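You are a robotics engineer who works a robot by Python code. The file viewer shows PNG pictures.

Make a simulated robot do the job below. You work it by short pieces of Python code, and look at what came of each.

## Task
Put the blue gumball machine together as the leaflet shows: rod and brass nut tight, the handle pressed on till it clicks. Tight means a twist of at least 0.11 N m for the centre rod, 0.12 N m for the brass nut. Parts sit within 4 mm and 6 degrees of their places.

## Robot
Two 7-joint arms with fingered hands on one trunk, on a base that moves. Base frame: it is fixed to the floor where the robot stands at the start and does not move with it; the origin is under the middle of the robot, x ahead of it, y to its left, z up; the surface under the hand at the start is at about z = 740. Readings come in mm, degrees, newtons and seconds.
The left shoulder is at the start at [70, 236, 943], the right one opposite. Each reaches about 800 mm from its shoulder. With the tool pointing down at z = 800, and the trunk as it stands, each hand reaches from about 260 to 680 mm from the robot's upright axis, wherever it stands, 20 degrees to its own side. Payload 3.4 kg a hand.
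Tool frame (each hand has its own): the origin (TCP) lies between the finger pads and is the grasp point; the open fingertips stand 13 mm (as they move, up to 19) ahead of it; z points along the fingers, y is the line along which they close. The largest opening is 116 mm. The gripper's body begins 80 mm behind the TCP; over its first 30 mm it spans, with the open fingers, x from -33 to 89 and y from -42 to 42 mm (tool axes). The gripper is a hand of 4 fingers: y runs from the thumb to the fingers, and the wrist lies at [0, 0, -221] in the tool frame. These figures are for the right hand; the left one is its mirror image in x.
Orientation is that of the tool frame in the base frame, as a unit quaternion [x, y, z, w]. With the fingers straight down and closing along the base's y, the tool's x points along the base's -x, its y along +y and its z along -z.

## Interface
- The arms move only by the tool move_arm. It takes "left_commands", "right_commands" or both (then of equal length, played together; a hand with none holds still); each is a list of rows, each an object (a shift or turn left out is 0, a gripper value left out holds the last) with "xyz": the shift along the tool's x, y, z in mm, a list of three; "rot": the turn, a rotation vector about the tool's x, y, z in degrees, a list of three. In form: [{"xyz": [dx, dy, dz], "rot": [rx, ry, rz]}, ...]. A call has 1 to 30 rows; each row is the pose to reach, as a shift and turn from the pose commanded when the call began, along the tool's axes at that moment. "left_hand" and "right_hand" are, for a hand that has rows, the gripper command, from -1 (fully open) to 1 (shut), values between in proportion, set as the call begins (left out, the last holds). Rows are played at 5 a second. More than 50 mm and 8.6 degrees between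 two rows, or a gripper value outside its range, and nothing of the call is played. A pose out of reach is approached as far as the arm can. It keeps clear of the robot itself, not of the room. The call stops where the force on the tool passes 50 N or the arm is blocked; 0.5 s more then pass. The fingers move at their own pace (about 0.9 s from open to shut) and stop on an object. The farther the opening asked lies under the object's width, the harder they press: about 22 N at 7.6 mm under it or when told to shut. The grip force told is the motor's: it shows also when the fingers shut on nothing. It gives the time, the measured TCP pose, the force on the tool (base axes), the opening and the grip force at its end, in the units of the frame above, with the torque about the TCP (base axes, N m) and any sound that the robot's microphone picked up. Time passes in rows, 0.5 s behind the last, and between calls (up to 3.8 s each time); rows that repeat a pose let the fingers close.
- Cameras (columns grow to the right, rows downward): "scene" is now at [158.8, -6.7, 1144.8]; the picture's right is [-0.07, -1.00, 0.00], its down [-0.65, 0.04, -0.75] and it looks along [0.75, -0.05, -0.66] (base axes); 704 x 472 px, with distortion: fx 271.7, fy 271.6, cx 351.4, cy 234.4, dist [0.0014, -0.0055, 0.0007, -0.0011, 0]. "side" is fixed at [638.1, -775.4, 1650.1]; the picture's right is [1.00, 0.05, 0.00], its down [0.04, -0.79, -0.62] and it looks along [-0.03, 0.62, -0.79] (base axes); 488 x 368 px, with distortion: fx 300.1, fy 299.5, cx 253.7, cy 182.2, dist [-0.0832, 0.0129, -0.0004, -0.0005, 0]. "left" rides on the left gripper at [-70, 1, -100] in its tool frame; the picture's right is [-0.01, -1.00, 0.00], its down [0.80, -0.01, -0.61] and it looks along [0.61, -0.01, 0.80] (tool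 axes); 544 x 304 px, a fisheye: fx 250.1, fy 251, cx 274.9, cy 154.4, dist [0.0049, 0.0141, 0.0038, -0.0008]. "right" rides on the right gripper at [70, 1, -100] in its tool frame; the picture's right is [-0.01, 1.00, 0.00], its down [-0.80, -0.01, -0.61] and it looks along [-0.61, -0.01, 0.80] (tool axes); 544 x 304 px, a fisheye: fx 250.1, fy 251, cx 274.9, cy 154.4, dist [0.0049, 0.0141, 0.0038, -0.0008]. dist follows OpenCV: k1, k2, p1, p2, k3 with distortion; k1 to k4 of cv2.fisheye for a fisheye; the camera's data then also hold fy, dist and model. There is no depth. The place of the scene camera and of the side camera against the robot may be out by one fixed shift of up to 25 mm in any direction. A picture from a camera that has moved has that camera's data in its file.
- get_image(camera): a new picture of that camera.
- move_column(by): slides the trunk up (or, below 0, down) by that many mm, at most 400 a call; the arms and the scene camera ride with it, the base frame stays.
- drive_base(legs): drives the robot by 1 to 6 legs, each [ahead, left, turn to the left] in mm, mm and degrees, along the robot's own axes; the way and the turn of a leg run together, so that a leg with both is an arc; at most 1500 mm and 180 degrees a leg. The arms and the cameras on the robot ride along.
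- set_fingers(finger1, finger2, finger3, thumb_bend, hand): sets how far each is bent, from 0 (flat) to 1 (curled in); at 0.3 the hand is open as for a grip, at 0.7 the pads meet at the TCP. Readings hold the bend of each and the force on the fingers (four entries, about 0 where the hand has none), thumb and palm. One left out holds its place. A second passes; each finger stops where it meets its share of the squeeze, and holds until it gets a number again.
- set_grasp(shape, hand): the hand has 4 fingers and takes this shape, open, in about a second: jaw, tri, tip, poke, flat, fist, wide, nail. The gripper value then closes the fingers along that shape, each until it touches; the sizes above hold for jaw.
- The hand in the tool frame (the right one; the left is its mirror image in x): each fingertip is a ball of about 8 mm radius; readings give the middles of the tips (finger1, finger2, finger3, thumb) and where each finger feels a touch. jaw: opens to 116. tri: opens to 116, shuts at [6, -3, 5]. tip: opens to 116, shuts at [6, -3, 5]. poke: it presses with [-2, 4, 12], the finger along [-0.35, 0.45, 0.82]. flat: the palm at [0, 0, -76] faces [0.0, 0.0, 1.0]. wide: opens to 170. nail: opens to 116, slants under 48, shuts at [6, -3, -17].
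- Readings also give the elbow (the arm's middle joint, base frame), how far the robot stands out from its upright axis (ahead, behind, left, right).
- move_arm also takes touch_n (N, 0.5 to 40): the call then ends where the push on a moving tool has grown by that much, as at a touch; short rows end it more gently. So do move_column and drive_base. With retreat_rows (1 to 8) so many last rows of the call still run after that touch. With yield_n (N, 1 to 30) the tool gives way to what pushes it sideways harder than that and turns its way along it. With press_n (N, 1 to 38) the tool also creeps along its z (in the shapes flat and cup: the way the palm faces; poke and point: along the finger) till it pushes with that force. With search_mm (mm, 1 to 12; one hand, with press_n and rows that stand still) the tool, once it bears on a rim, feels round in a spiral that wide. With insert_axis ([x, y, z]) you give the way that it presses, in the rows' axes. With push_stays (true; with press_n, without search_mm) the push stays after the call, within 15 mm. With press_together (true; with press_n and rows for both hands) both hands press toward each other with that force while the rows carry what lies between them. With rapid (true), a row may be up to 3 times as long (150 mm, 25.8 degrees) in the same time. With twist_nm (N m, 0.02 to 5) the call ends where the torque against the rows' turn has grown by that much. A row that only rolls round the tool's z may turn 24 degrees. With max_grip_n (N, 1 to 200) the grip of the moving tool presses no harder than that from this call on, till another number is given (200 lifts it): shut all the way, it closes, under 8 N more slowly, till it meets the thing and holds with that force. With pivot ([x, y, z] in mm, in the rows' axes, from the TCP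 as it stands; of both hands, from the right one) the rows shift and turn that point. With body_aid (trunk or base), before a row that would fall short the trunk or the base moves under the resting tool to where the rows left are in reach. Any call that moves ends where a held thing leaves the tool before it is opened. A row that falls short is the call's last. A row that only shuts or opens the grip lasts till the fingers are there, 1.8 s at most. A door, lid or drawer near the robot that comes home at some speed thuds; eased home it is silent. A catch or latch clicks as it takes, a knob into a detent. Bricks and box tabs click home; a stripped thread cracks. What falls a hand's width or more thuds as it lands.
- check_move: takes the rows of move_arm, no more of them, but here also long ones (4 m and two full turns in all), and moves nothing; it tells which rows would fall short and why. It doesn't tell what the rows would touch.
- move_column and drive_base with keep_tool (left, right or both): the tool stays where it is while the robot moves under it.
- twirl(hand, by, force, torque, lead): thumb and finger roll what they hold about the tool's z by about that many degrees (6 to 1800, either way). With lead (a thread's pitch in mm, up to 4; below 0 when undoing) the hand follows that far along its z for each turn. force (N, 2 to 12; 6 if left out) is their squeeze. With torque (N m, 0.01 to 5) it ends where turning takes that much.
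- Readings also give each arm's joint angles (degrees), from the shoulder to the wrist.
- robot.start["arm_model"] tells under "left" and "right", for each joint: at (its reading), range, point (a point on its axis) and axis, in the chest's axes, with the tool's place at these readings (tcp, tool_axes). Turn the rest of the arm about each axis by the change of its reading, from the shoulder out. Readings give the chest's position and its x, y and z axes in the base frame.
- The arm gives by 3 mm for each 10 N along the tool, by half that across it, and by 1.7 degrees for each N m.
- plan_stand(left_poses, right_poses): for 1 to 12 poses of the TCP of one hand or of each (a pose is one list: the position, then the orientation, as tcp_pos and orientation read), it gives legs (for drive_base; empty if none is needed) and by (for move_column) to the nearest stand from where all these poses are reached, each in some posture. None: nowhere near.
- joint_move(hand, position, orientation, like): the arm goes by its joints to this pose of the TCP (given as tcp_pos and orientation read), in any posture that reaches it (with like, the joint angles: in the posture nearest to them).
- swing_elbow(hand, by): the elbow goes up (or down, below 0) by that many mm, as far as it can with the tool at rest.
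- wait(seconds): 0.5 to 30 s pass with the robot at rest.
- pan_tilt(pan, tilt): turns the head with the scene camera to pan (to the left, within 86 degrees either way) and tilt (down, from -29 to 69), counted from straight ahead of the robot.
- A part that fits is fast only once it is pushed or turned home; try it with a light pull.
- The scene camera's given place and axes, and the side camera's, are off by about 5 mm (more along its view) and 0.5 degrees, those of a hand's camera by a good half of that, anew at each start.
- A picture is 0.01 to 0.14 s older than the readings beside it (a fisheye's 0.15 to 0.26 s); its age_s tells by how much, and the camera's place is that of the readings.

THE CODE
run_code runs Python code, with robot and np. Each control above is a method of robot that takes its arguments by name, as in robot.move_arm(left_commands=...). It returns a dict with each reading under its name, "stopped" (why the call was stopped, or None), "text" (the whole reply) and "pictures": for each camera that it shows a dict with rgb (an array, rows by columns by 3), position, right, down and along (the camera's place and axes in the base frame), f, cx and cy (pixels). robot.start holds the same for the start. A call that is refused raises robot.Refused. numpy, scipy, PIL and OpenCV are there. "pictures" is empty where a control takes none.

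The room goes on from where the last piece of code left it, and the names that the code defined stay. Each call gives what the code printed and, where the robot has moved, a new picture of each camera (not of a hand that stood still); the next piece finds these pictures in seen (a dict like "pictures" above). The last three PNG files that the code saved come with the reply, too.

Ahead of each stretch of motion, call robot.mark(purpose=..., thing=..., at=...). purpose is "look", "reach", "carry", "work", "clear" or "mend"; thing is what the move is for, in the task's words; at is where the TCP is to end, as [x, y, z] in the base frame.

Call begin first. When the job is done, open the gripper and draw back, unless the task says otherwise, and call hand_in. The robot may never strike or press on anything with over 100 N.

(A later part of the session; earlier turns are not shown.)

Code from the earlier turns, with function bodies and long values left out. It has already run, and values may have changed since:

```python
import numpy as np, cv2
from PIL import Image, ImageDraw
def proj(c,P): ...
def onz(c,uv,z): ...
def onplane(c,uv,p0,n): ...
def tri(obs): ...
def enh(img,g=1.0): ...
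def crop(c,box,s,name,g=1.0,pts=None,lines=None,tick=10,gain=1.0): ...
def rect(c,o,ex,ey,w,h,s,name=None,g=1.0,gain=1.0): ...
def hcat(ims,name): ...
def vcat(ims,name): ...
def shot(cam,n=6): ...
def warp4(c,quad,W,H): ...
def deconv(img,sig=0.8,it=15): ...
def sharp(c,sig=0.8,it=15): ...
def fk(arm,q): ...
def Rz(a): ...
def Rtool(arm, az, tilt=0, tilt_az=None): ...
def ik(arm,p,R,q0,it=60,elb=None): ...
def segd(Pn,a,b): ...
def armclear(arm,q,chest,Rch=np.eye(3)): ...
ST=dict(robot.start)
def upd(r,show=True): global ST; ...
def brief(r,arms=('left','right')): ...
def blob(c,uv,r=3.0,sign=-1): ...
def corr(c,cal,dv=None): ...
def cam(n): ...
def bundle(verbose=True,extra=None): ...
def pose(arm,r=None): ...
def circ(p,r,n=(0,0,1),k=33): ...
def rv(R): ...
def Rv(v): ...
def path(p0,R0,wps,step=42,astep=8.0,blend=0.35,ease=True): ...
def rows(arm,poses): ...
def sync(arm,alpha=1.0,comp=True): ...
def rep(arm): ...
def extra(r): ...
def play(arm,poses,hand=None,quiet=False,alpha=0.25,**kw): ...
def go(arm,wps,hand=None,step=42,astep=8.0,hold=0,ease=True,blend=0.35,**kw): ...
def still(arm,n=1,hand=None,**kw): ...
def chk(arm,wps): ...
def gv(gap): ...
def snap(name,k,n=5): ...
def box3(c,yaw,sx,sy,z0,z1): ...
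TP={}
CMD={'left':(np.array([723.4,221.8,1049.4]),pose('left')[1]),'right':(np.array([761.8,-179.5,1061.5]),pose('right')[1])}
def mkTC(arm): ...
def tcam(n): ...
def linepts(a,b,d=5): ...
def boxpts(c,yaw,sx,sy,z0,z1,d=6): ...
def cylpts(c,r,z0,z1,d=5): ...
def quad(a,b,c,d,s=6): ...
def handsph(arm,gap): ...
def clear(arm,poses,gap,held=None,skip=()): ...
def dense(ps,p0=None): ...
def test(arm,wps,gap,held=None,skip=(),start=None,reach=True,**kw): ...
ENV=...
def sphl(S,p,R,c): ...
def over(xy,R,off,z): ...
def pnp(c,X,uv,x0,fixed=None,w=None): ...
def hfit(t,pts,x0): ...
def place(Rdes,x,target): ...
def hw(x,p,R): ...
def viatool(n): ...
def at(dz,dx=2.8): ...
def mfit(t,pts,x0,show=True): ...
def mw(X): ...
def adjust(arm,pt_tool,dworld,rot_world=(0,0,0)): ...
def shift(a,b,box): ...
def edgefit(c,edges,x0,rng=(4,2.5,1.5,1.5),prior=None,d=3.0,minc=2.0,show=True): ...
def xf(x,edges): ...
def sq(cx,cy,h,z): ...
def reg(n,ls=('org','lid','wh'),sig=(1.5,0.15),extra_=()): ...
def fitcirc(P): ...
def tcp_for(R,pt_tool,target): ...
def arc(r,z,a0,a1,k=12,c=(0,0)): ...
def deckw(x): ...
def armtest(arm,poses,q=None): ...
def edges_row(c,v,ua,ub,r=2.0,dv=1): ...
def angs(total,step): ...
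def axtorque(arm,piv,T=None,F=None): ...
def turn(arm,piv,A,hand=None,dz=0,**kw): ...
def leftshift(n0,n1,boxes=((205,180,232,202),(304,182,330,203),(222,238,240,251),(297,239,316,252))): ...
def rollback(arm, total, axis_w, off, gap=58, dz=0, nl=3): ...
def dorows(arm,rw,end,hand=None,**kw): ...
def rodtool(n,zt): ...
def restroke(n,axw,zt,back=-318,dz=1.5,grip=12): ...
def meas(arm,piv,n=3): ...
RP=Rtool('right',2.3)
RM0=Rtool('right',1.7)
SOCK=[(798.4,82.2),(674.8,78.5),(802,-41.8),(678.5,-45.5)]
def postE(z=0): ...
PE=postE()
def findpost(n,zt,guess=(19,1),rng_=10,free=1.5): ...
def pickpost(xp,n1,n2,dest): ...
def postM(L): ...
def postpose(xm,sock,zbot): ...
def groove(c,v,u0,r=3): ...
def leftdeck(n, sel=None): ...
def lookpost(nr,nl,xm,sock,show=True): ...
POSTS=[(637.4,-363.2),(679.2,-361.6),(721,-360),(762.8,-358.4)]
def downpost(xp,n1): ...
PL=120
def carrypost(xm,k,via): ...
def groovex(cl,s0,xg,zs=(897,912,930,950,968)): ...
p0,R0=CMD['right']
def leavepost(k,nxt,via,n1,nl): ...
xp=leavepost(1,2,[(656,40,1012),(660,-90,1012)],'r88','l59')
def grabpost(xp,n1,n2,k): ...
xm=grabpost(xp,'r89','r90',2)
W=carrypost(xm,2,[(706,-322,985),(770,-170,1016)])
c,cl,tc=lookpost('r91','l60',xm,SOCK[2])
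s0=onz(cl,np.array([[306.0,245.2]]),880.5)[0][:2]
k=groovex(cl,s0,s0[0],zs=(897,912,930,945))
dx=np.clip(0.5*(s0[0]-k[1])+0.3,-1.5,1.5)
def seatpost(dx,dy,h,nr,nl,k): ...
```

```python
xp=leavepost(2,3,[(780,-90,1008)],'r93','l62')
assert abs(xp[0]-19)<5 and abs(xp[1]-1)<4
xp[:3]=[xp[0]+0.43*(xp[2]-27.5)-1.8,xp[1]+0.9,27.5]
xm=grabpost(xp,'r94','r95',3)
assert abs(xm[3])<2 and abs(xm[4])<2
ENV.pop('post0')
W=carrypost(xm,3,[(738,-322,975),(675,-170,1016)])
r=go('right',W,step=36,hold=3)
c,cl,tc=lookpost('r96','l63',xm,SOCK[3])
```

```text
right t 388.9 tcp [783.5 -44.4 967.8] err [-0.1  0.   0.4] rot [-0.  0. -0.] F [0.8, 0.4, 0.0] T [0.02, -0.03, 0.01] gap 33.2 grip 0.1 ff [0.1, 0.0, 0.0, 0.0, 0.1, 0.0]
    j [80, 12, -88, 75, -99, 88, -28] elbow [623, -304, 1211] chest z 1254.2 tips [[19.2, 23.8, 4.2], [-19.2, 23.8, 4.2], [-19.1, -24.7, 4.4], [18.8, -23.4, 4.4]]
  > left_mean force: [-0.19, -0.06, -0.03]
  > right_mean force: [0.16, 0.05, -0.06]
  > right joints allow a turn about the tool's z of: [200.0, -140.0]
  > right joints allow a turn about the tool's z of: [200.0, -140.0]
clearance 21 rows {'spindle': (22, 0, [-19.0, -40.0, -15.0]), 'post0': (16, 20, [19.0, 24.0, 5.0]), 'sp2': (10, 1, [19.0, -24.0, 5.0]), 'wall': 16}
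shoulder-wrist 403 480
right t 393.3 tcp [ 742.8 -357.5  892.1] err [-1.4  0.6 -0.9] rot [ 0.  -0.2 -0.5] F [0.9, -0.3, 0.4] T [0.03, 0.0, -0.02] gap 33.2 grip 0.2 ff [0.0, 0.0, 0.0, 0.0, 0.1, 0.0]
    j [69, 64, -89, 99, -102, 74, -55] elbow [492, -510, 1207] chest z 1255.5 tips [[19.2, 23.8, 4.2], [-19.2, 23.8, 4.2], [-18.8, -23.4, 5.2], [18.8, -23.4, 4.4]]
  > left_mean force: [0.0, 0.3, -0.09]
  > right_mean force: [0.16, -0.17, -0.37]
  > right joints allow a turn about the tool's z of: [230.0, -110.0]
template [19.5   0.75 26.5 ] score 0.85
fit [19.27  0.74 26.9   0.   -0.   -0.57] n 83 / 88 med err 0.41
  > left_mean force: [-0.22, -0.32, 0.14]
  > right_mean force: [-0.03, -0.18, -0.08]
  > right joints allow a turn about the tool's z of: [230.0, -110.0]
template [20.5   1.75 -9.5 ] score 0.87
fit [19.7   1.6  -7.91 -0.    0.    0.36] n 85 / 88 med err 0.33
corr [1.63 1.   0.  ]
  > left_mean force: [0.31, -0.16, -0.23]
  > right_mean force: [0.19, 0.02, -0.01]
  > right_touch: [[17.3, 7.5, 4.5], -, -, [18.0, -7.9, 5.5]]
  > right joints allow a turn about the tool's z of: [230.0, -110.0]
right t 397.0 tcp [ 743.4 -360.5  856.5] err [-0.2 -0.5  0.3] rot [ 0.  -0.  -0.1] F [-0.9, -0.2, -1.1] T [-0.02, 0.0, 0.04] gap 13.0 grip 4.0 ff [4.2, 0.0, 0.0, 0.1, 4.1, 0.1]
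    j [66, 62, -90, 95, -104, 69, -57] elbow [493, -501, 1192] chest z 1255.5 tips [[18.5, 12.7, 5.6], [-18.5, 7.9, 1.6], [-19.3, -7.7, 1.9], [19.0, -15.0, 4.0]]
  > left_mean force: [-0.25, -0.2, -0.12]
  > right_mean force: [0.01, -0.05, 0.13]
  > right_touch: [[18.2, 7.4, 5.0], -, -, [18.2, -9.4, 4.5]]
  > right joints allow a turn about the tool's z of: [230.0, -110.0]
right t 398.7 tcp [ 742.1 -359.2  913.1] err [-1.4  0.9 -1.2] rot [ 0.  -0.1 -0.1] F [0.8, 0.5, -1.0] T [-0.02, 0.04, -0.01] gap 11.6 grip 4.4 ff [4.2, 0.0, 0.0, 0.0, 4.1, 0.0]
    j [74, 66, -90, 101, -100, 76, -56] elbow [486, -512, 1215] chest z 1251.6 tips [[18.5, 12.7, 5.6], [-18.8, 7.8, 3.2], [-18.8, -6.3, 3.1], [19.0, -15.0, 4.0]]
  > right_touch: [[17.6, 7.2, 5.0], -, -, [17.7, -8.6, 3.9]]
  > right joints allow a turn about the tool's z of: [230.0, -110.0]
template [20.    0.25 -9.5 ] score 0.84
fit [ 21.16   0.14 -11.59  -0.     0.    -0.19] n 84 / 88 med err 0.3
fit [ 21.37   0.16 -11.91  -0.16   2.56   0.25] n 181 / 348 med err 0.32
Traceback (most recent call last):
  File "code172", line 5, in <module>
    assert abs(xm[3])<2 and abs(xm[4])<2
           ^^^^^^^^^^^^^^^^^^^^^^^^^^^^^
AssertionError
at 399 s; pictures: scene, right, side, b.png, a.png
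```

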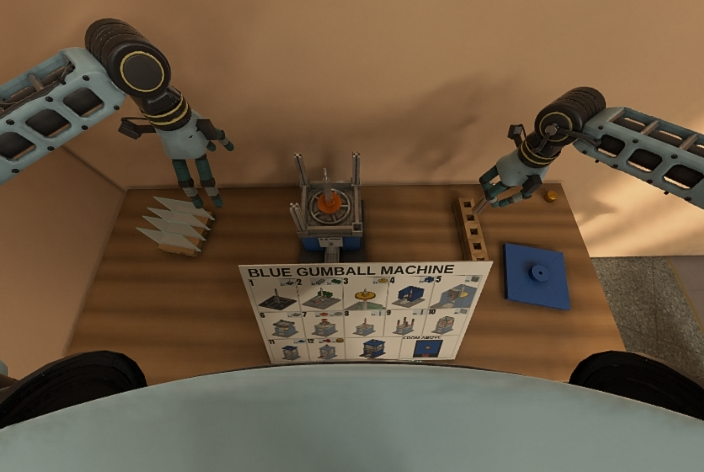

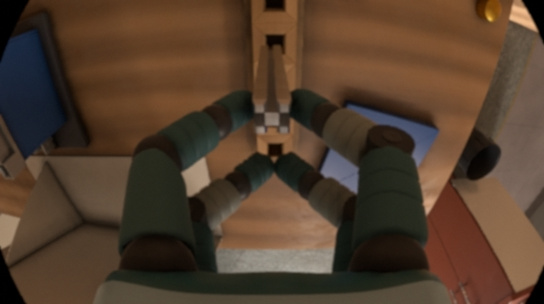

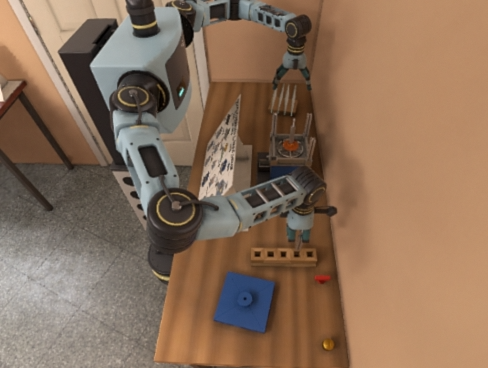

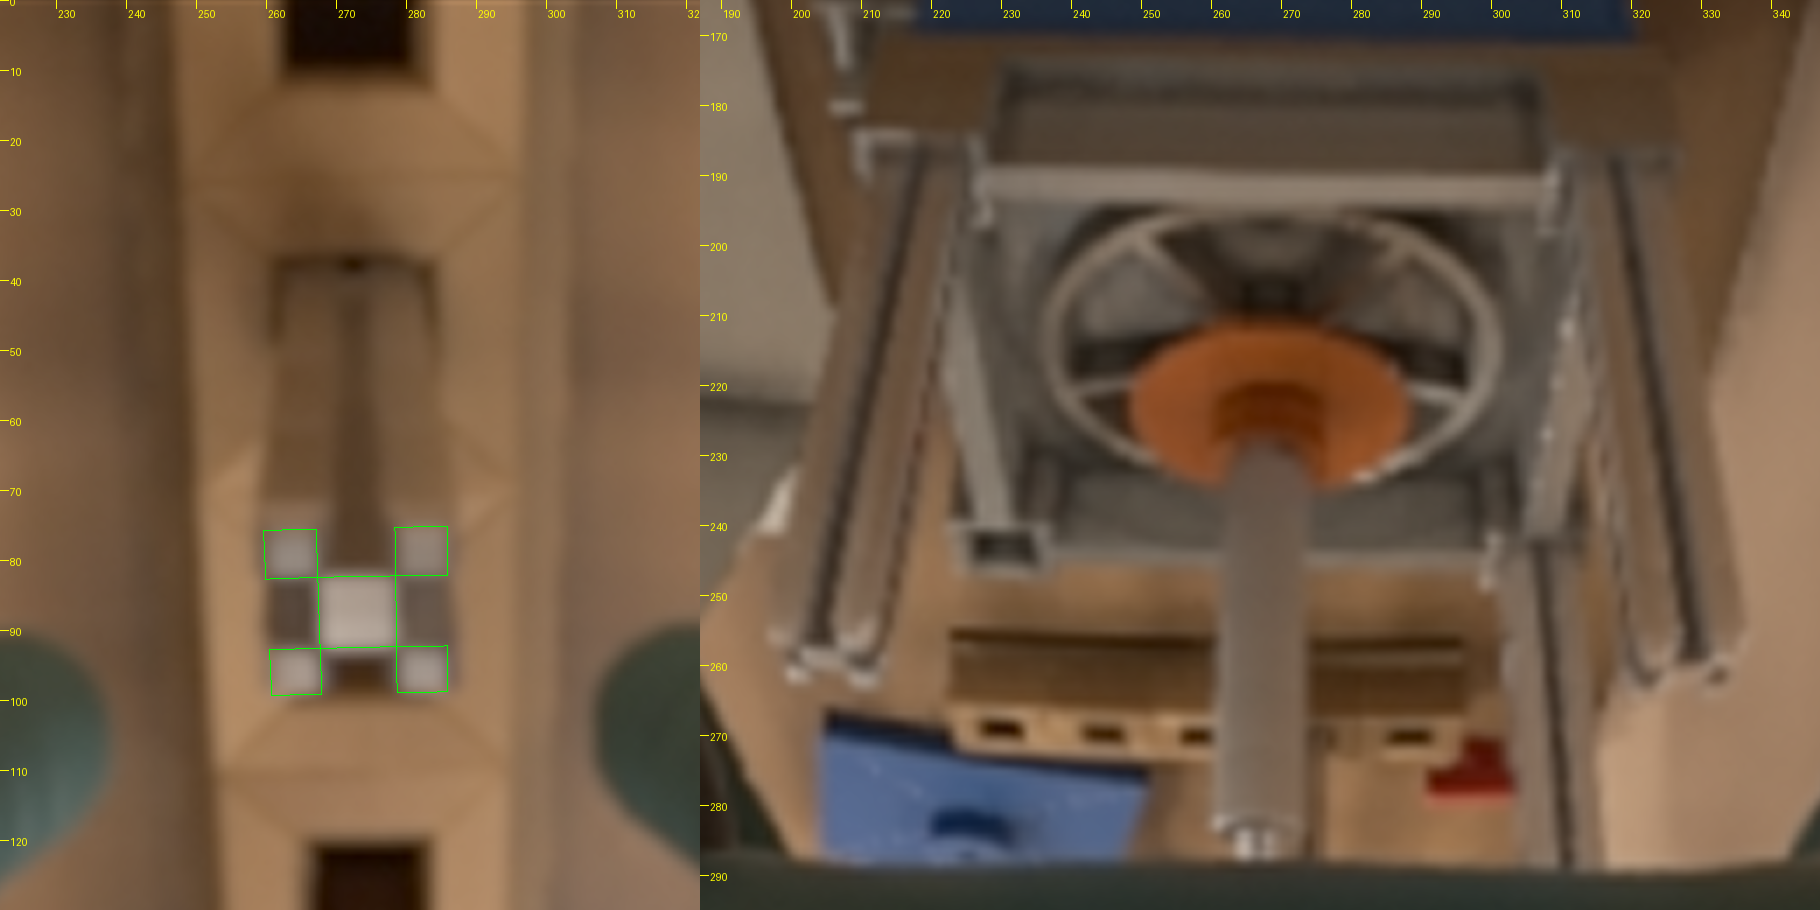

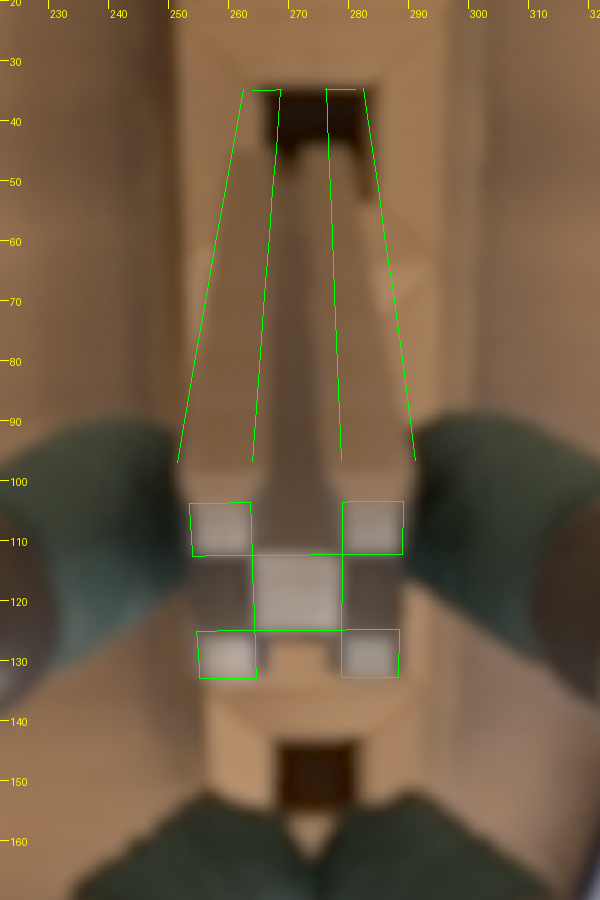

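```python
xm=edgefit(tcam('r95'),postM(PL),[20.3,0.15,-10.3,0.7,-1.2,0],prior=[9,9,1,9,1,1],d=1.5,minc=1,rng=(1.5,1.5))
assert abs(xm[3])<2 and abs(xm[4])<2
ENV.pop('post0')
W=carrypost(xm,3,[(738,-322,975),(675,-170,1016)])
r=go('right',W,step=36,hold=3)
c,cl,tc=lookpost('r96','l63',xm,SOCK[3])
```

```text
fit [20.14  0.   -9.71  0.75 -1.39 -0.22] n 197 / 348 med err 0.28
clearance 25 rows {'rackbase': (19, 0, 'held'), 'housing': (10, 24, 'held')}
shoulder-wrist 336 407
right t 402.5 tcp [656.4 -45.7 999.1] err [-2.2  0.5 -0.2] rot [-0.1  0.  -0.2] F [0.2, 0.2, -0.3] T [0.01, -0.01, 0.01] gap 11.6 grip 3.9 ff [4.1, 0.1, 0.1, 0.0, 4.1, 0.0]
    j [80, 21, -87, 111, -100, 93, -3] elbow [616, -347, 1214] chest z 1257.1 tips [[18.5, 12.7, 5.6], [-18.8, 7.8, 3.2], [-18.8, -6.3, 3.1], [19.0, -15.0, 4.0]]
  > left_mean force: [0.08, -0.11, -0.16]
  > right_mean force: [0.04, 0.32, -0.44]
  > right_touch: [[18.2, 8.0, 5.6], -, -, [17.7, -7.7, 3.6]]
  > right joints allow a turn about the tool's z of: [180.0, -170.0]
at 403 s; pictures: scene, right, side, b.png
```

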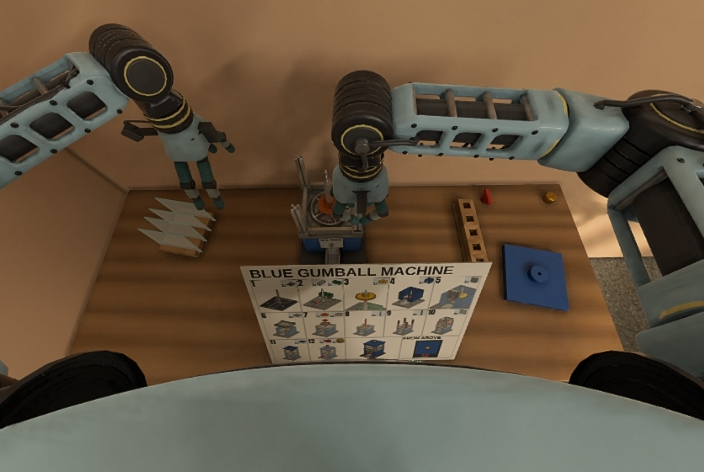

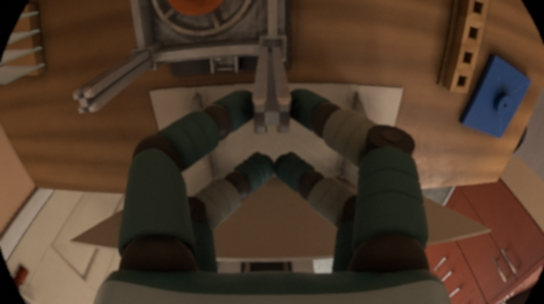

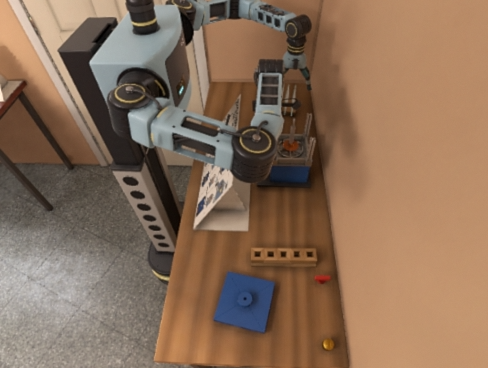

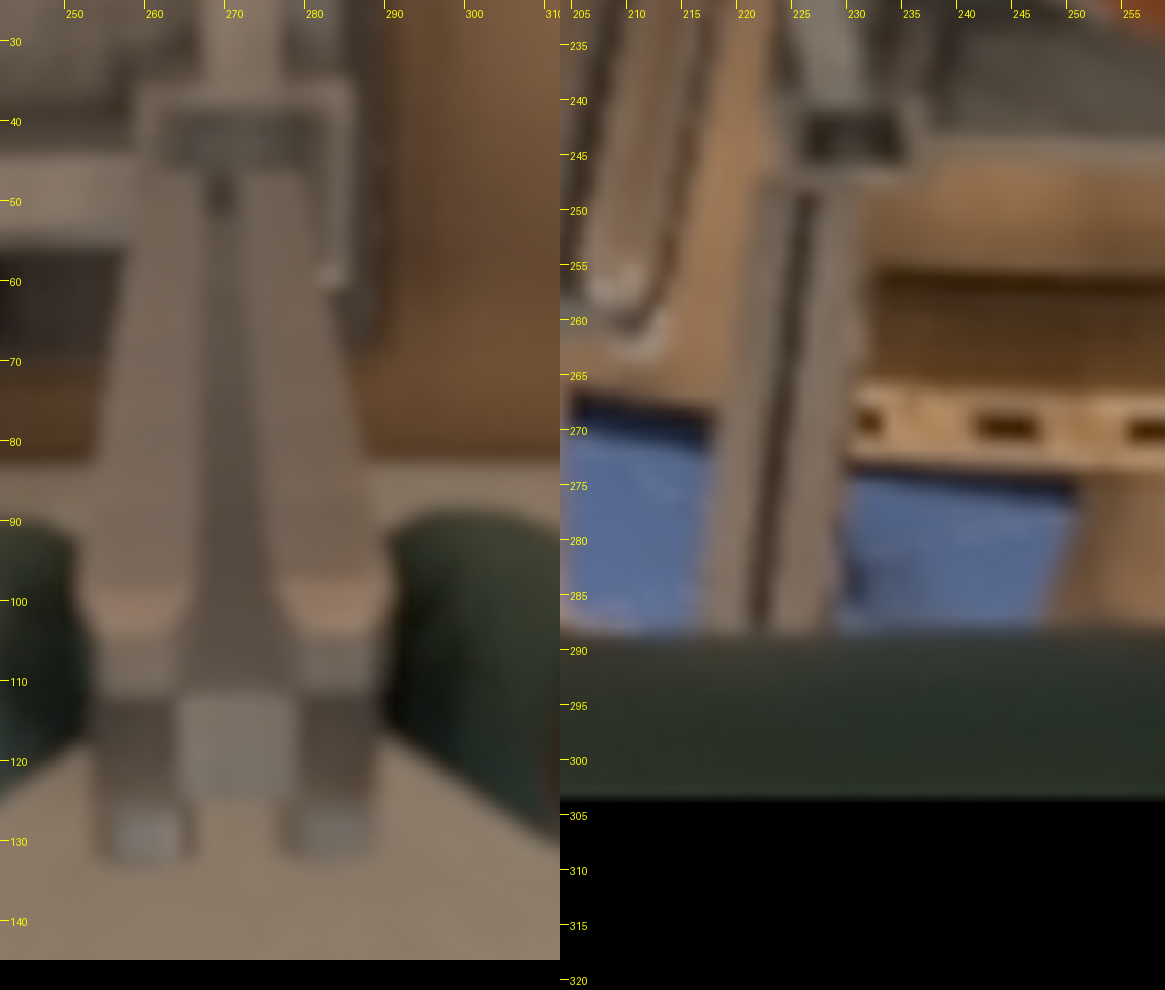

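```python
s0=onz(cl,np.array([[230.4,243.6]]),880.5)[0][:2]
k=groovex(cl,s0,s0[0]-3,zs=(897,912,930,945))
dx=np.clip(0.5*(s0[0]-k[1])+0.5*3.3,2,4.5);print(dx)
zt=seatpost(dx,-2.4,9.5,'r97','l64',3)
```

```text
[675.4 675.5 675.9 676.1] foot x 675.1 socket x 679.5 lean deg 1.0
3.8329187745288436
  > right_touch: [[17.9, 7.0, 4.6], -, -, [18.4, -9.4, 4.2]]
  > right joints allow a turn about the tool's z of: [180.0, -160.0]
right t 405.6 tcp [663.3 -47.6 965.6] err [1.4 0.9 3.8] rot [ 0.1  0.1 -0. ] F [1.0, -0.8, -0.2] T [-0.01, -0.01, 0.02] gap 11.9 grip 4.0 ff [4.4, 0.1, 0.1, 0.0, 4.5, 0.0]
    j [77, 22, -90, 109, -104, 90, -4] elbow [611, -346, 1197] chest z 1257.1 tips [[18.7, 12.9, 4.0], [-18.8, 7.8, 3.2], [-18.8, -6.3, 3.1], [19.0, -15.0, 4.0]]
STOPPED: stopped in row 8 (right hand): the force on the tool changed by as much as was asked; the commanded pose now lies on the row's line, as far along as the tool got
  > right_touch: [[17.7, 6.8, 4.2], -, -, [17.9, -9.0, 4.1]]
  > right joints allow a turn about the tool's z of: [190.0, -170.0]
template [18.5   0.25 -9.5 ] score 0.71
fit [ 19.89   0.35 -12.43   0.    -0.    -0.25] n 77 / 88 med err 0.42
top [682.9 -47.2 978.5]
at 406 s; pictures: scene, right, side, b.png
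```

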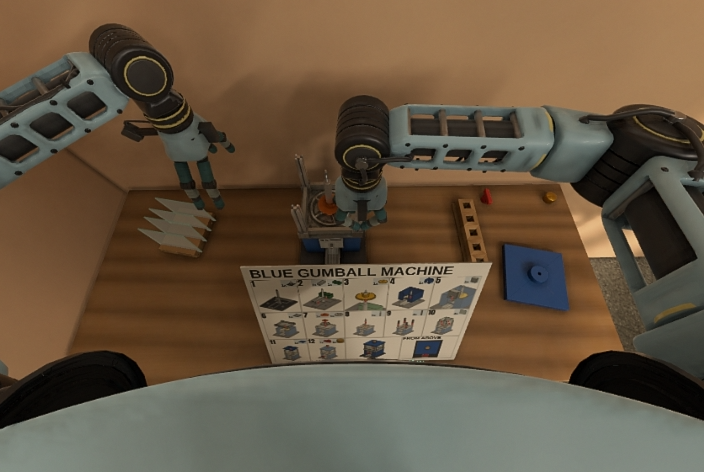

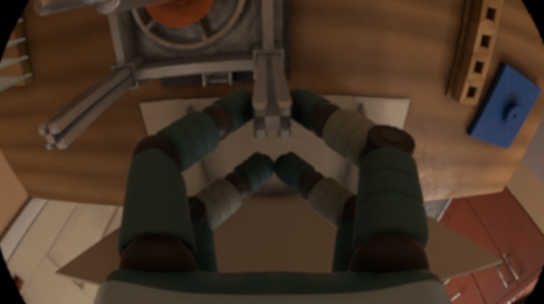

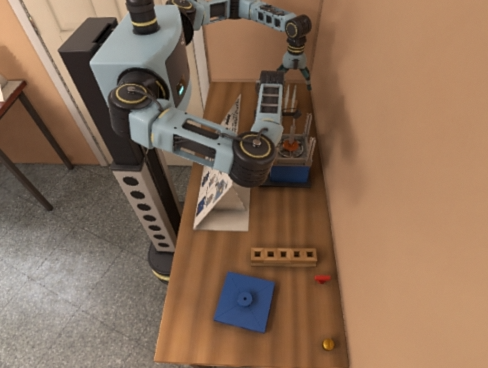

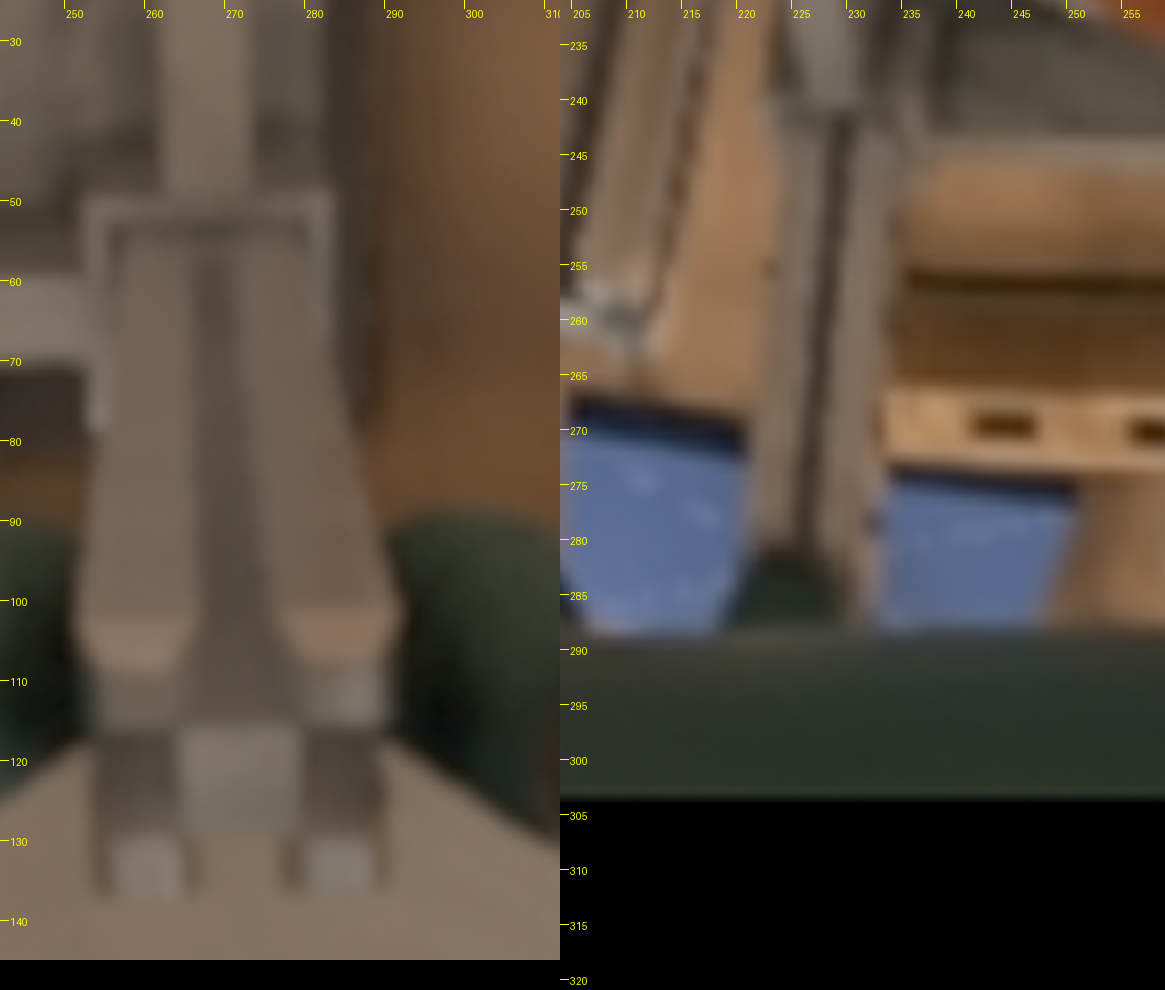

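```python
ims=[]
for n,h,s in (('r79',60,7),('r81',60,7),('r47',45,9),('r61',60,7)):
    c=cam(n);u=proj(c,[725,440,810])[0];print(n,u)
    ims.append(crop(c,(int(u[0])-h,int(u[1])-h,int(u[0])+h,int(u[1])+h),s,None,g=0.7))
hcat(ims[:2],'a.png');hcat(ims[2:],'b.png')
ims=[]
for n,h,s in (('s14',50,9),('d4',30,14)):
    c=cam(n);u=proj(c,[725,440,810])[0];print(n,u)
    ims.append(crop(c,(int(u[0])-h,int(u[1])-h,int(u[0])+h,int(u[1])+h),s,None,g=0.7))
hcat(ims,'c.png')
```

```text
r79 [ 36.67 125.71]
r81 [ 34.43 129.49]
r47 [276.31 288.1 ]
r61 [546.25  65.19]
s14 [167.29 221.62]
d4 [283.45  93.14]
at 406 s; pictures: a.png, b.png, c.png
```

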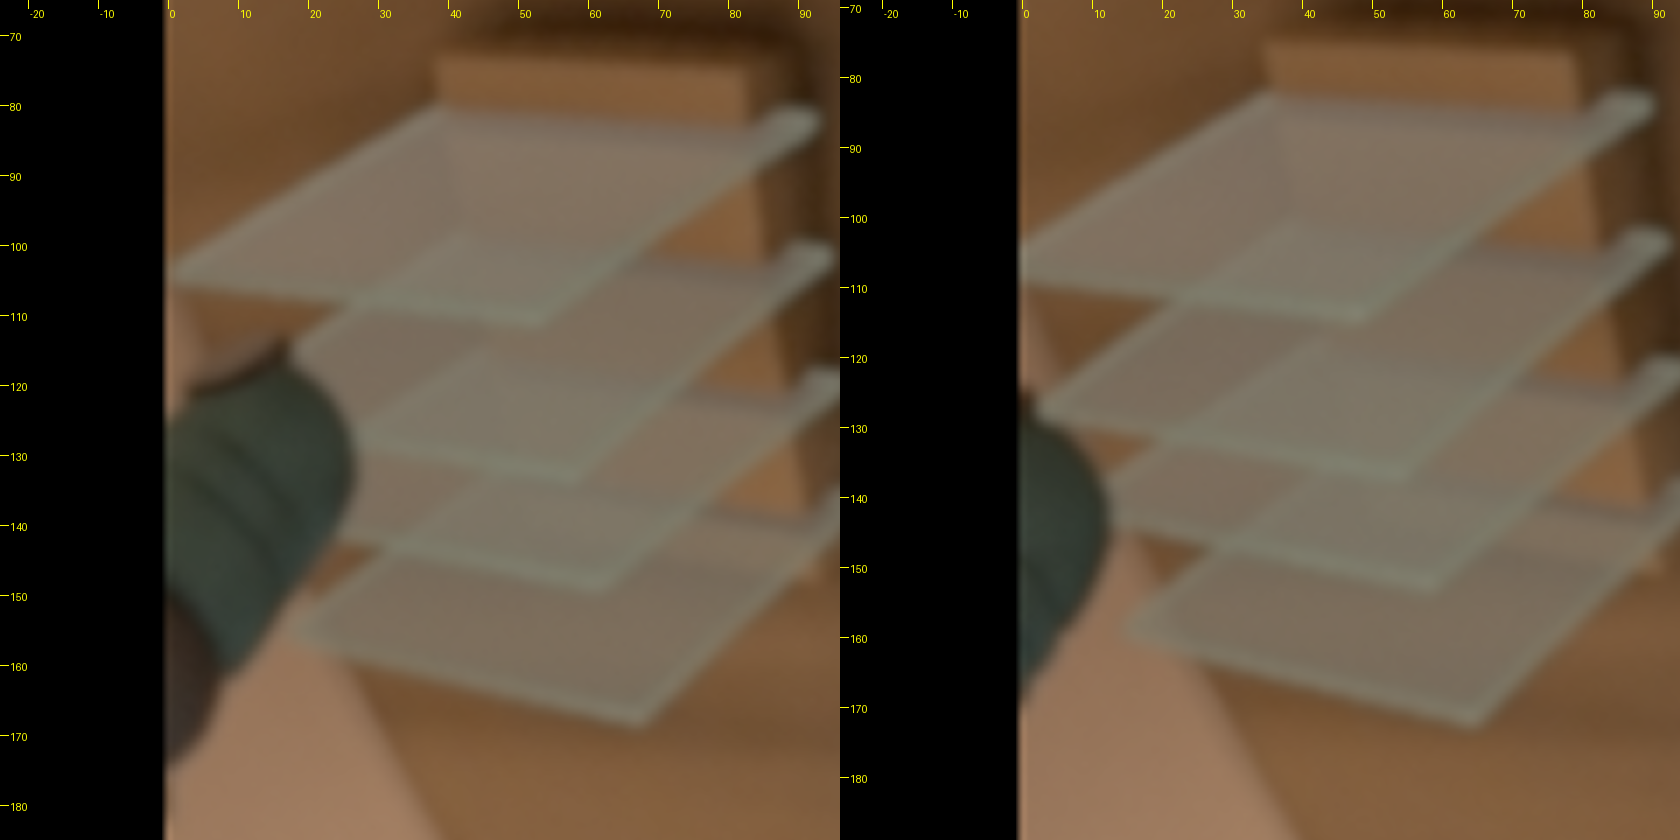

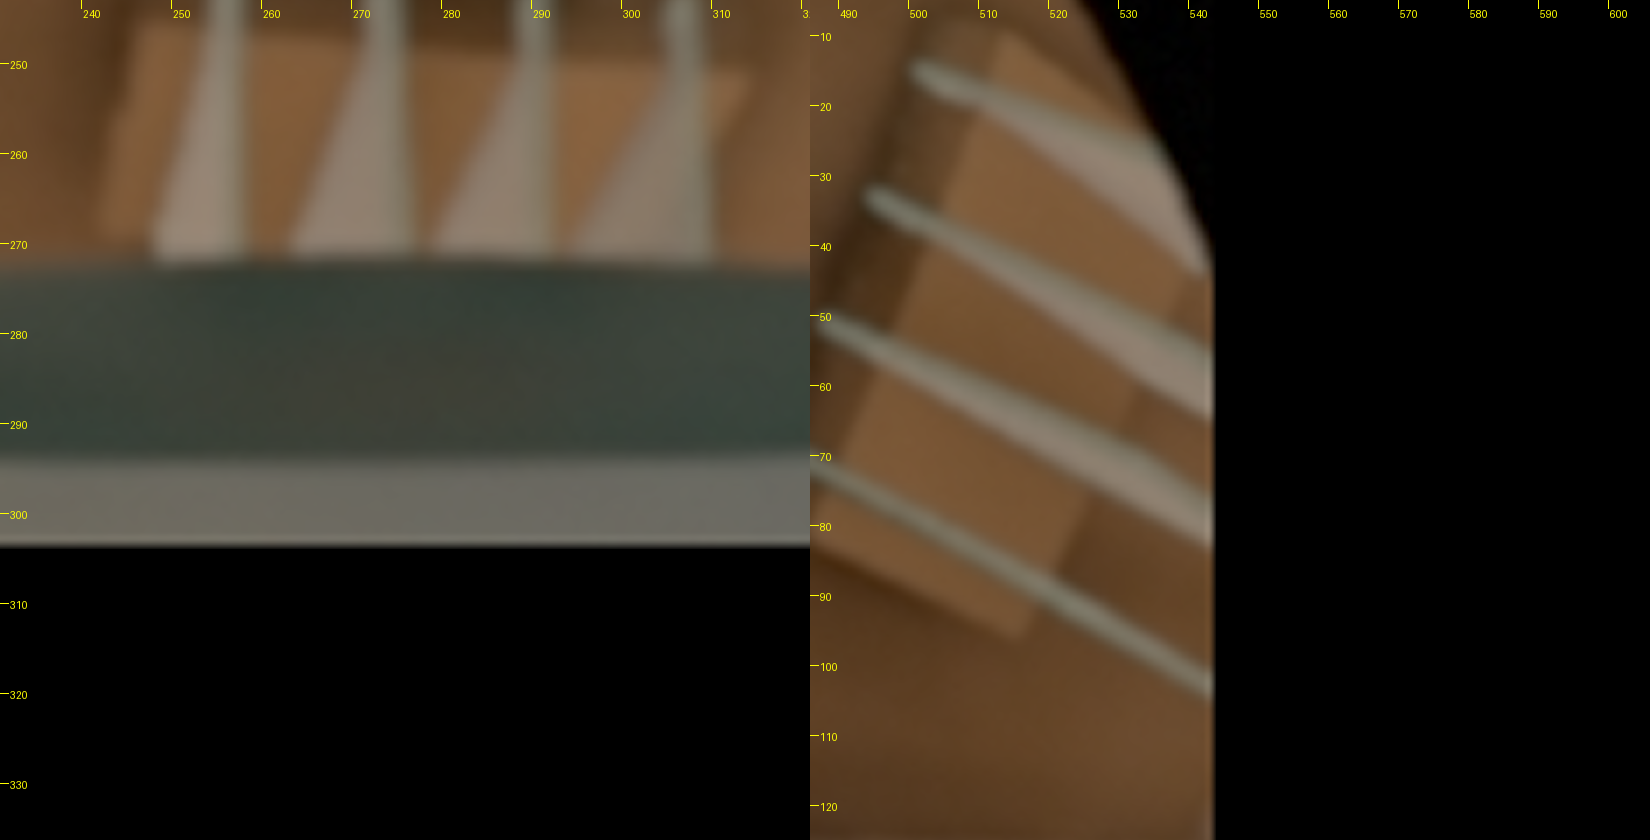

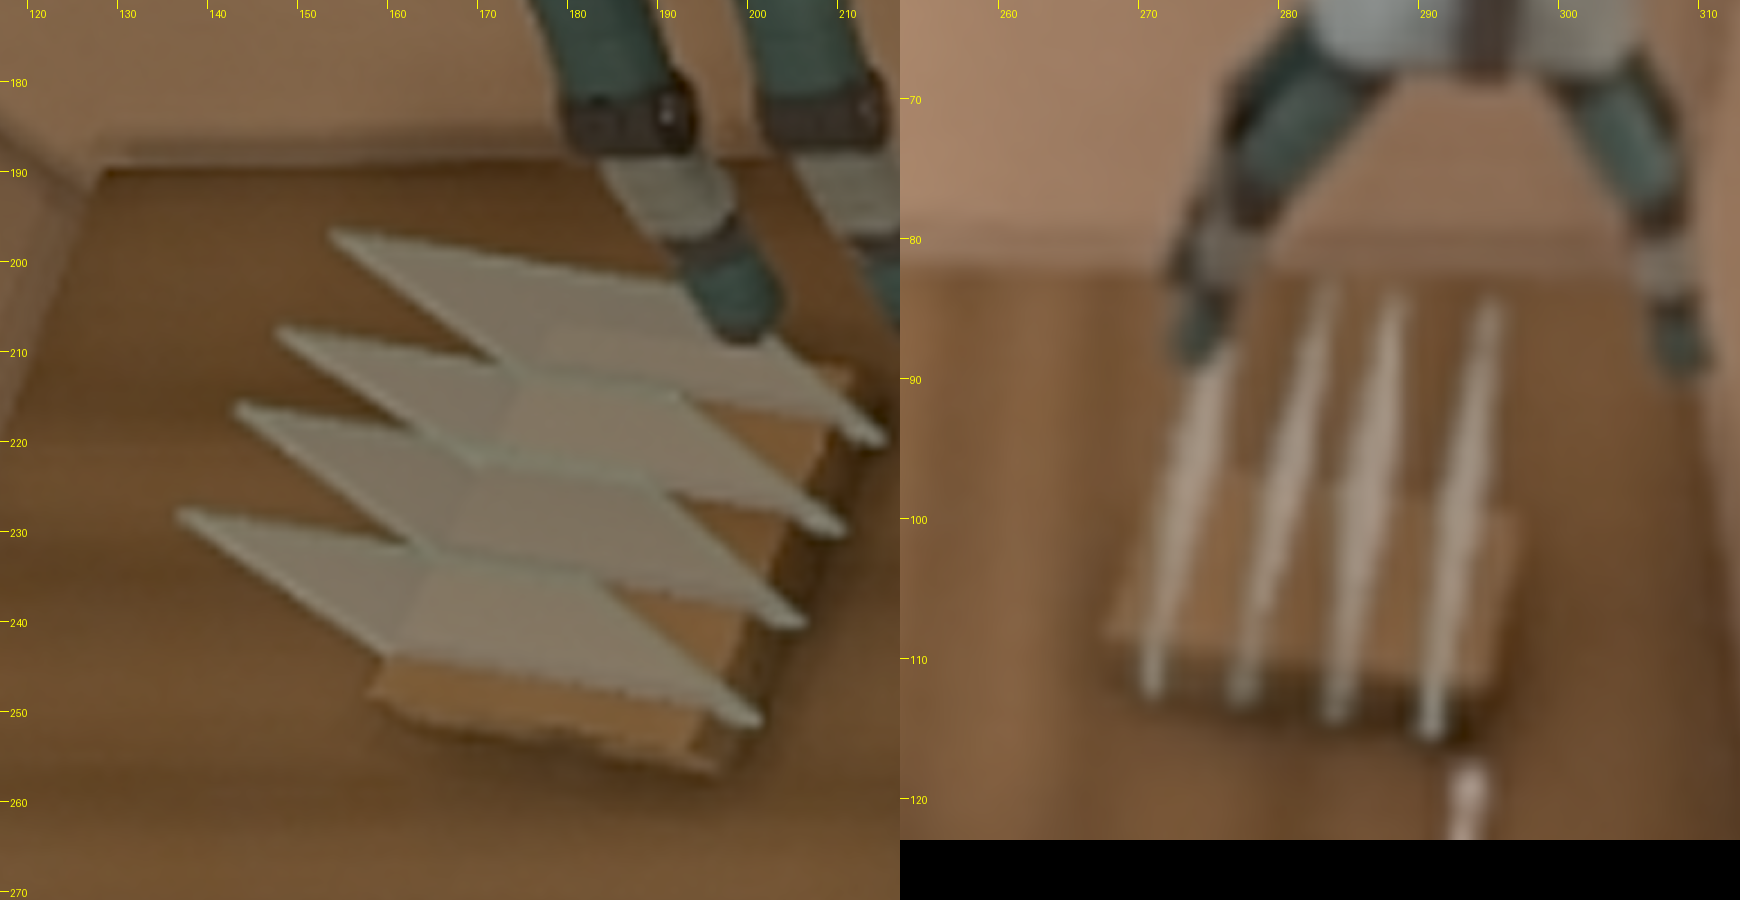

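```python
s=cam('s14');r_=cam('r81');d=cam('d4')
TL=[[(s,(137,228.2)),(r_,(15,158.5))],[(s,(143.3,216.3)),(r_,(10,140)),(d,(283.5,83.5))],[(s,(148,208)),(r_,(2,127)),(d,(288.3,84))],[(s,(153.7,197)),(r_,(-1,105)),(d,(295.3,84.5))]]
TR=[[(s,(183.5,235.3)),(r_,(64.5,172))],[(s,(188.5,224.3)),(r_,(59,152.3))],[(s,(192,214.5)),(r_,(54,136.5))]]
BR=[[(s,(201.3,251)),(d,(271,112.5))],[(s,(206,240)),(d,(277.3,113.2)),(r_,(95,122))],[(s,(210.5,229.7)),(d,(284,114.2)),(r_,(92.5,103.5))],[(s,(215,219.7)),(d,(290.8,115.5)),(r_,(90,84))]]
for nm,A in (('TL',TL),('TR',TR),('BR',BR)):
    for o in A:
        X,e=tri(o);print(nm,X.round(1),np.abs(e).max())
print(onz(r_,np.array([[48.5,114]]),840))
print(tri([(s,(158,248)),(d,(270.5,96))]),tri([(s,(193,254.5)),(d,(267.5,108.5))]),tri([(s,(211.5,212)),(d,(295,112)),(r_,(78.5,77))]))
```

```text
TL [692.  485.8 839.2] 0.1
TL [724.  480.7 836.8] 1.0
TL [747.5 476.5 839.5] 1.1
TL [780.3 473.1 836.6] 1.7
TR [673.  367.6 842.8] 0.7
TR [703.3 364.4 839.9] 0.4
TR [728.4 359.9 842.1] 0.4
BR [669.8 373.1 744.3] 0.1
BR [700.2 364.8 747.5] 0.7
BR [731.7 359.4 747.2] 1.0
BR [763.5 354.  746.3] 0.7
[[758.69 355.99 840.  ]]
(array([666.19, 471.31, 769.9 ]), [array([0.4, 0.6]), array([ 0.3, -0.3])]) (array([652.9 , 382.14, 760.94]), [array([0.1, 0.2]), array([ 0.1, -0.1])]) (array([780.71, 360.52, 761.8 ]), [array([ 0.3, -0.2]), array([-0.3,  0.2]), array([-1.1, -0.1])])
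at 406 s; pictures: none, as the robot has not moved
```

```python
ims=[]
for n in ('r95','r82'):
    tc=tcam(n)
    im=rect(tc,[19,-70,-50],[0,1,0],[0,0,1],140,75,6,None,g=0.6);D=ImageDraw.Draw(im)
    for y in range(-70,71,10):
        D.line([((y+70)*6,0),((y+70)*6,450)],fill=(255,255,0),width=1);D.text(((y+70)*6+2,2),str(y),fill=(255,255,0))
    for z in range(-50,26,10):
        D.line([(0,(z+50)*6),(840,(z+50)*6)],fill=(255,255,0),width=1);D.text((2,(z+50)*6+2),str(z),fill=(255,255,0))
    ims.append(im)
cl=cam('l36');p,R=TP['r47'][2]
o=p+R@[-19,-70,-50]
im=rect(cl,o,R[:,1],R[:,2],140,75,6,None,g=0.6);D=ImageDraw.Draw(im)
for y in range(-70,71,10):
    D.line([((y+70)*6,0),((y+70)*6,450)],fill=(255,255,0),width=1);D.text(((y+70)*6+2,2),str(y),fill=(255,255,0))
for z in range(-50,26,10):
    D.line([(0,(z+50)*6),(840,(z+50)*6)],fill=(255,255,0),width=1);D.text((2,(z+50)*6+2),str(z),fill=(255,255,0))
vcat(ims+[im],'a.png')
```

```text
at 406 s; pictures: a.png
```

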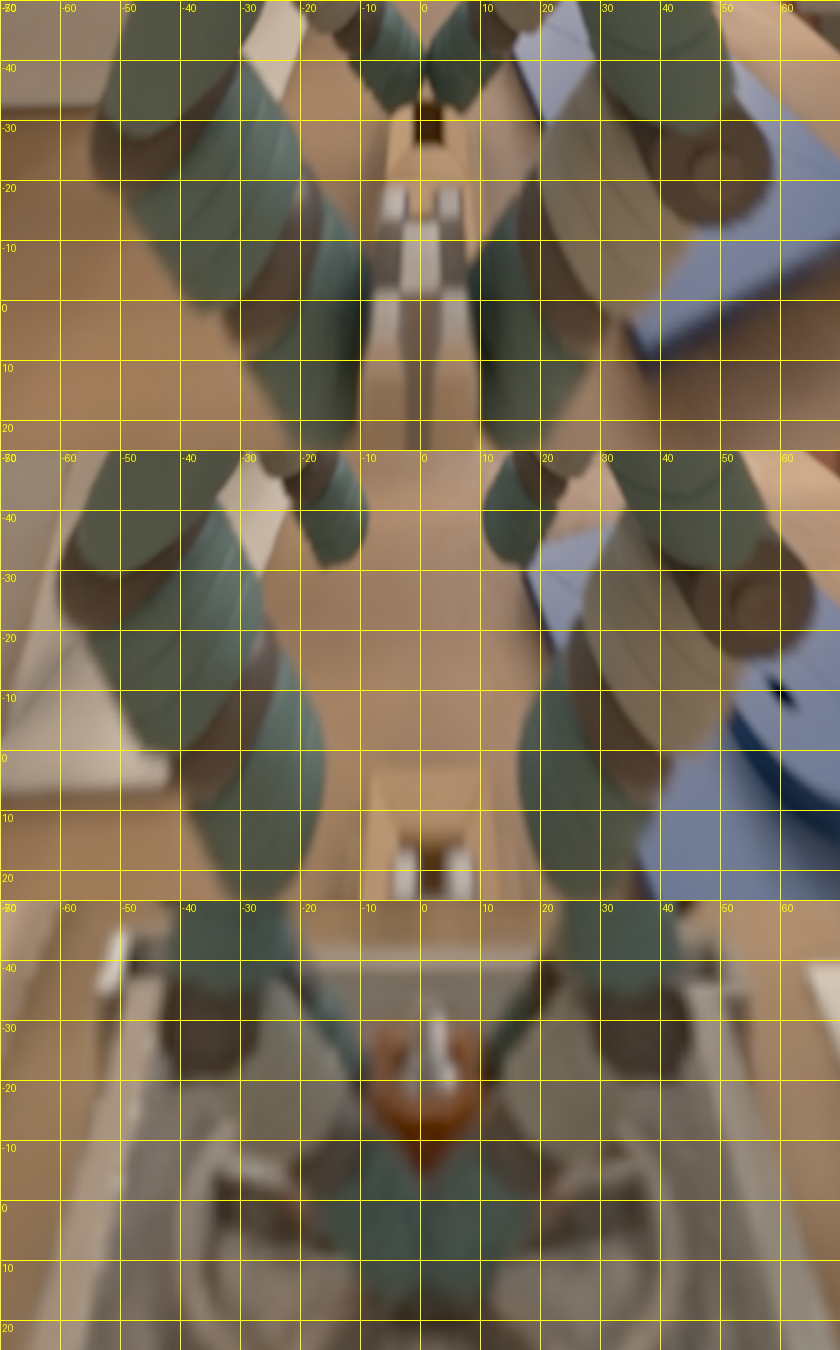

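```python
s=cam('s14');print(onz(s,np.array([[128.5,190],[100,262],[66,352]]),738.5))
def go2(WL,WR,hl=None,hr=None,hold=0,step=42,astep=8.0,**kw):
    pl=path(*CMD['left'],WL,step,astep);pr=path(*CMD['right'],WR,step,astep);n=max(len(pl),len(pr))+hold
    pl+=[pl[-1]]*(n-len(pl));pr+=[pr[-1]]*(n-len(pr))
    for i in range(0,n,30):
        a={'left_commands':rows('left',pl[i:i+30]),'right_commands':rows('right',pr[i:i+30])}
        if i==0 and hl is not None:a['left_hand']=hl
        if i==0 and hr is not None:a['right_hand']=hr
        r=robot.move_arm(**a,**kw);upd(r,False);CMD['left']=pl[i:i+30][-1];CMD['right']=pr[i:i+30][-1]
        rep('left');rep('right');extra(r)
        for arm in('left','right'): sync(arm,1.0 if r['stopped'] or np.linalg.norm(pose(arm)[0]-CMD[arm][0])>8 else 0.25,False)
        if r['stopped']:break
    return r
PANES=[(682.5,426.7),(713.6,422.5),(738,418.2),(769.5,414.5)]
for i,c_ in enumerate(PANES): ENV['pane%d'%i]=boxpts(c_,-9,3.4,117,760,840,4)
ENV.pop('panes',None);ENV['sp3']=boxpts(SOCK[3],1.7,16,16,880,978)
RLp=Rtool('left',81)
pa=over(PANES[0],RLp,(10,0),875)
WL=[((700,380,960),RLp),(pa,RLp)]
test('left',WL,14);armtest('left',path(*CMD['left'],WL+[(pa-[0,0,37],RLp)]))
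p0,R0=CMD['right'];RV=Rtool('right',-88.3,tilt=15)
WR=[(p0+[0,-10,48],R0),((700,-140,1030),Rtool('right',-50,tilt=5)),((744,-195,1030),RV)]
test('right',WR,40)
print(ST['left_joint angles'],ST['left_elbow'])
```

```text
[[867.1  641.65 738.5 ]
 [639.08 640.73 738.5 ]
 [416.86 637.61 738.5 ]]
clearance 17 rows {'pane0': (24, 16, [19.0, -15.0, 5.0]), 'pane1': (25, 16, [-19.0, -15.0, 5.0])}
shoulder-wrist 387 440
left hand would fall short: row 7, 8 (row 7: joint 7 at its end (1 is at the shoulder); short by 30.0 mm and 0.0 degrees; another posture of the arm reaches the last pose; with body_aid the robot looks for a place from which the rows are in reach)
left 
min 0 (238, np.float64(0.0), [489.0, 432.0, 1216.0], [70, 64, -74, 107, 81, -91, -138])
end (252, np.float64(16.6), [450.0, 454.0, 1260.0], [105, 73, -147, 93, 90, -48, -169])
clearance 31 rows {'sp3': (6, 2, [19.0, -28.0, 5.0])}
shoulder-wrist 375 393
every row is in reach
right 
[71.0, 62.0, -73.7, 107.9, 81.3, -92.0, -133.9] [498.0, 424.2, 1214.8]
at 406 s; pictures: scene, side
```

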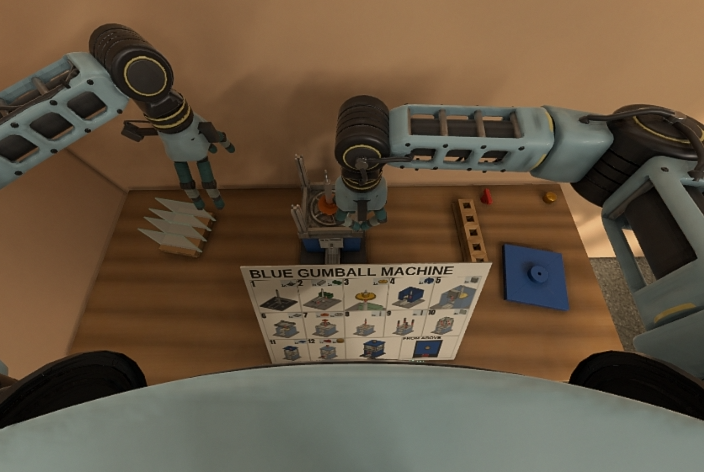

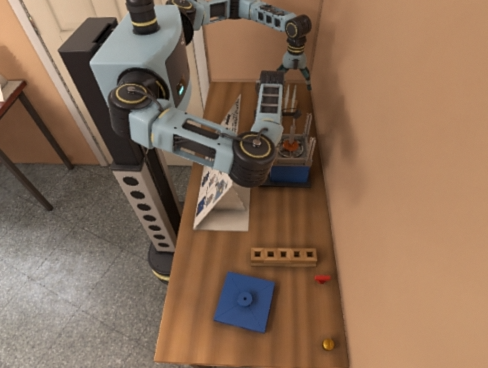

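```python
RLp=Rtool('left',261)
pa=over(PANES[0],RLp,(10,0),875)
WL=[((715,330,990),Rtool('left',176)),(pa+[3,-5,35],Rtool('left',250)),(pa,RLp)]
test('left',WL,14,astep=8.4);armtest('left',path(*CMD['left'],WL+[(pa-[0,0,37],RLp)]))
WR=[(p0+[0,0,34],R0),((672,-90,1020),Rtool('right',-10,tilt=1)),((715,-160,1030),Rtool('right',-55,tilt=7)),((744,-195,1030),RV)]
test('right',WR,32)
print(len(path(*CMD['left'],WL,42,8.4)),len(path(*CMD['right'],WR)))
```

```text
clearance 45 rows {'pane0': (24, 44, [19.0, -15.0, 5.0]), 'pane1': (25, 44, [19.0, 15.0, 5.0])}
shoulder-wrist 387 427
every row is in reach
left 
min 0 (236, np.float64(0.1), [498.0, 426.0, 1215.0], [71, 62, -74, 107, 81, -92, -132])
end (249, np.float64(0.0), [418.0, 459.0, 1208.0], [51, 78, -81, 92, 81, -61, 6])
clearance 29 rows {'sp3': (5, 3, [19.0, -24.0, 5.0])}
shoulder-wrist 372 393
every row is in reach
right 
22 14
at 406 s; pictures: scene, side
```

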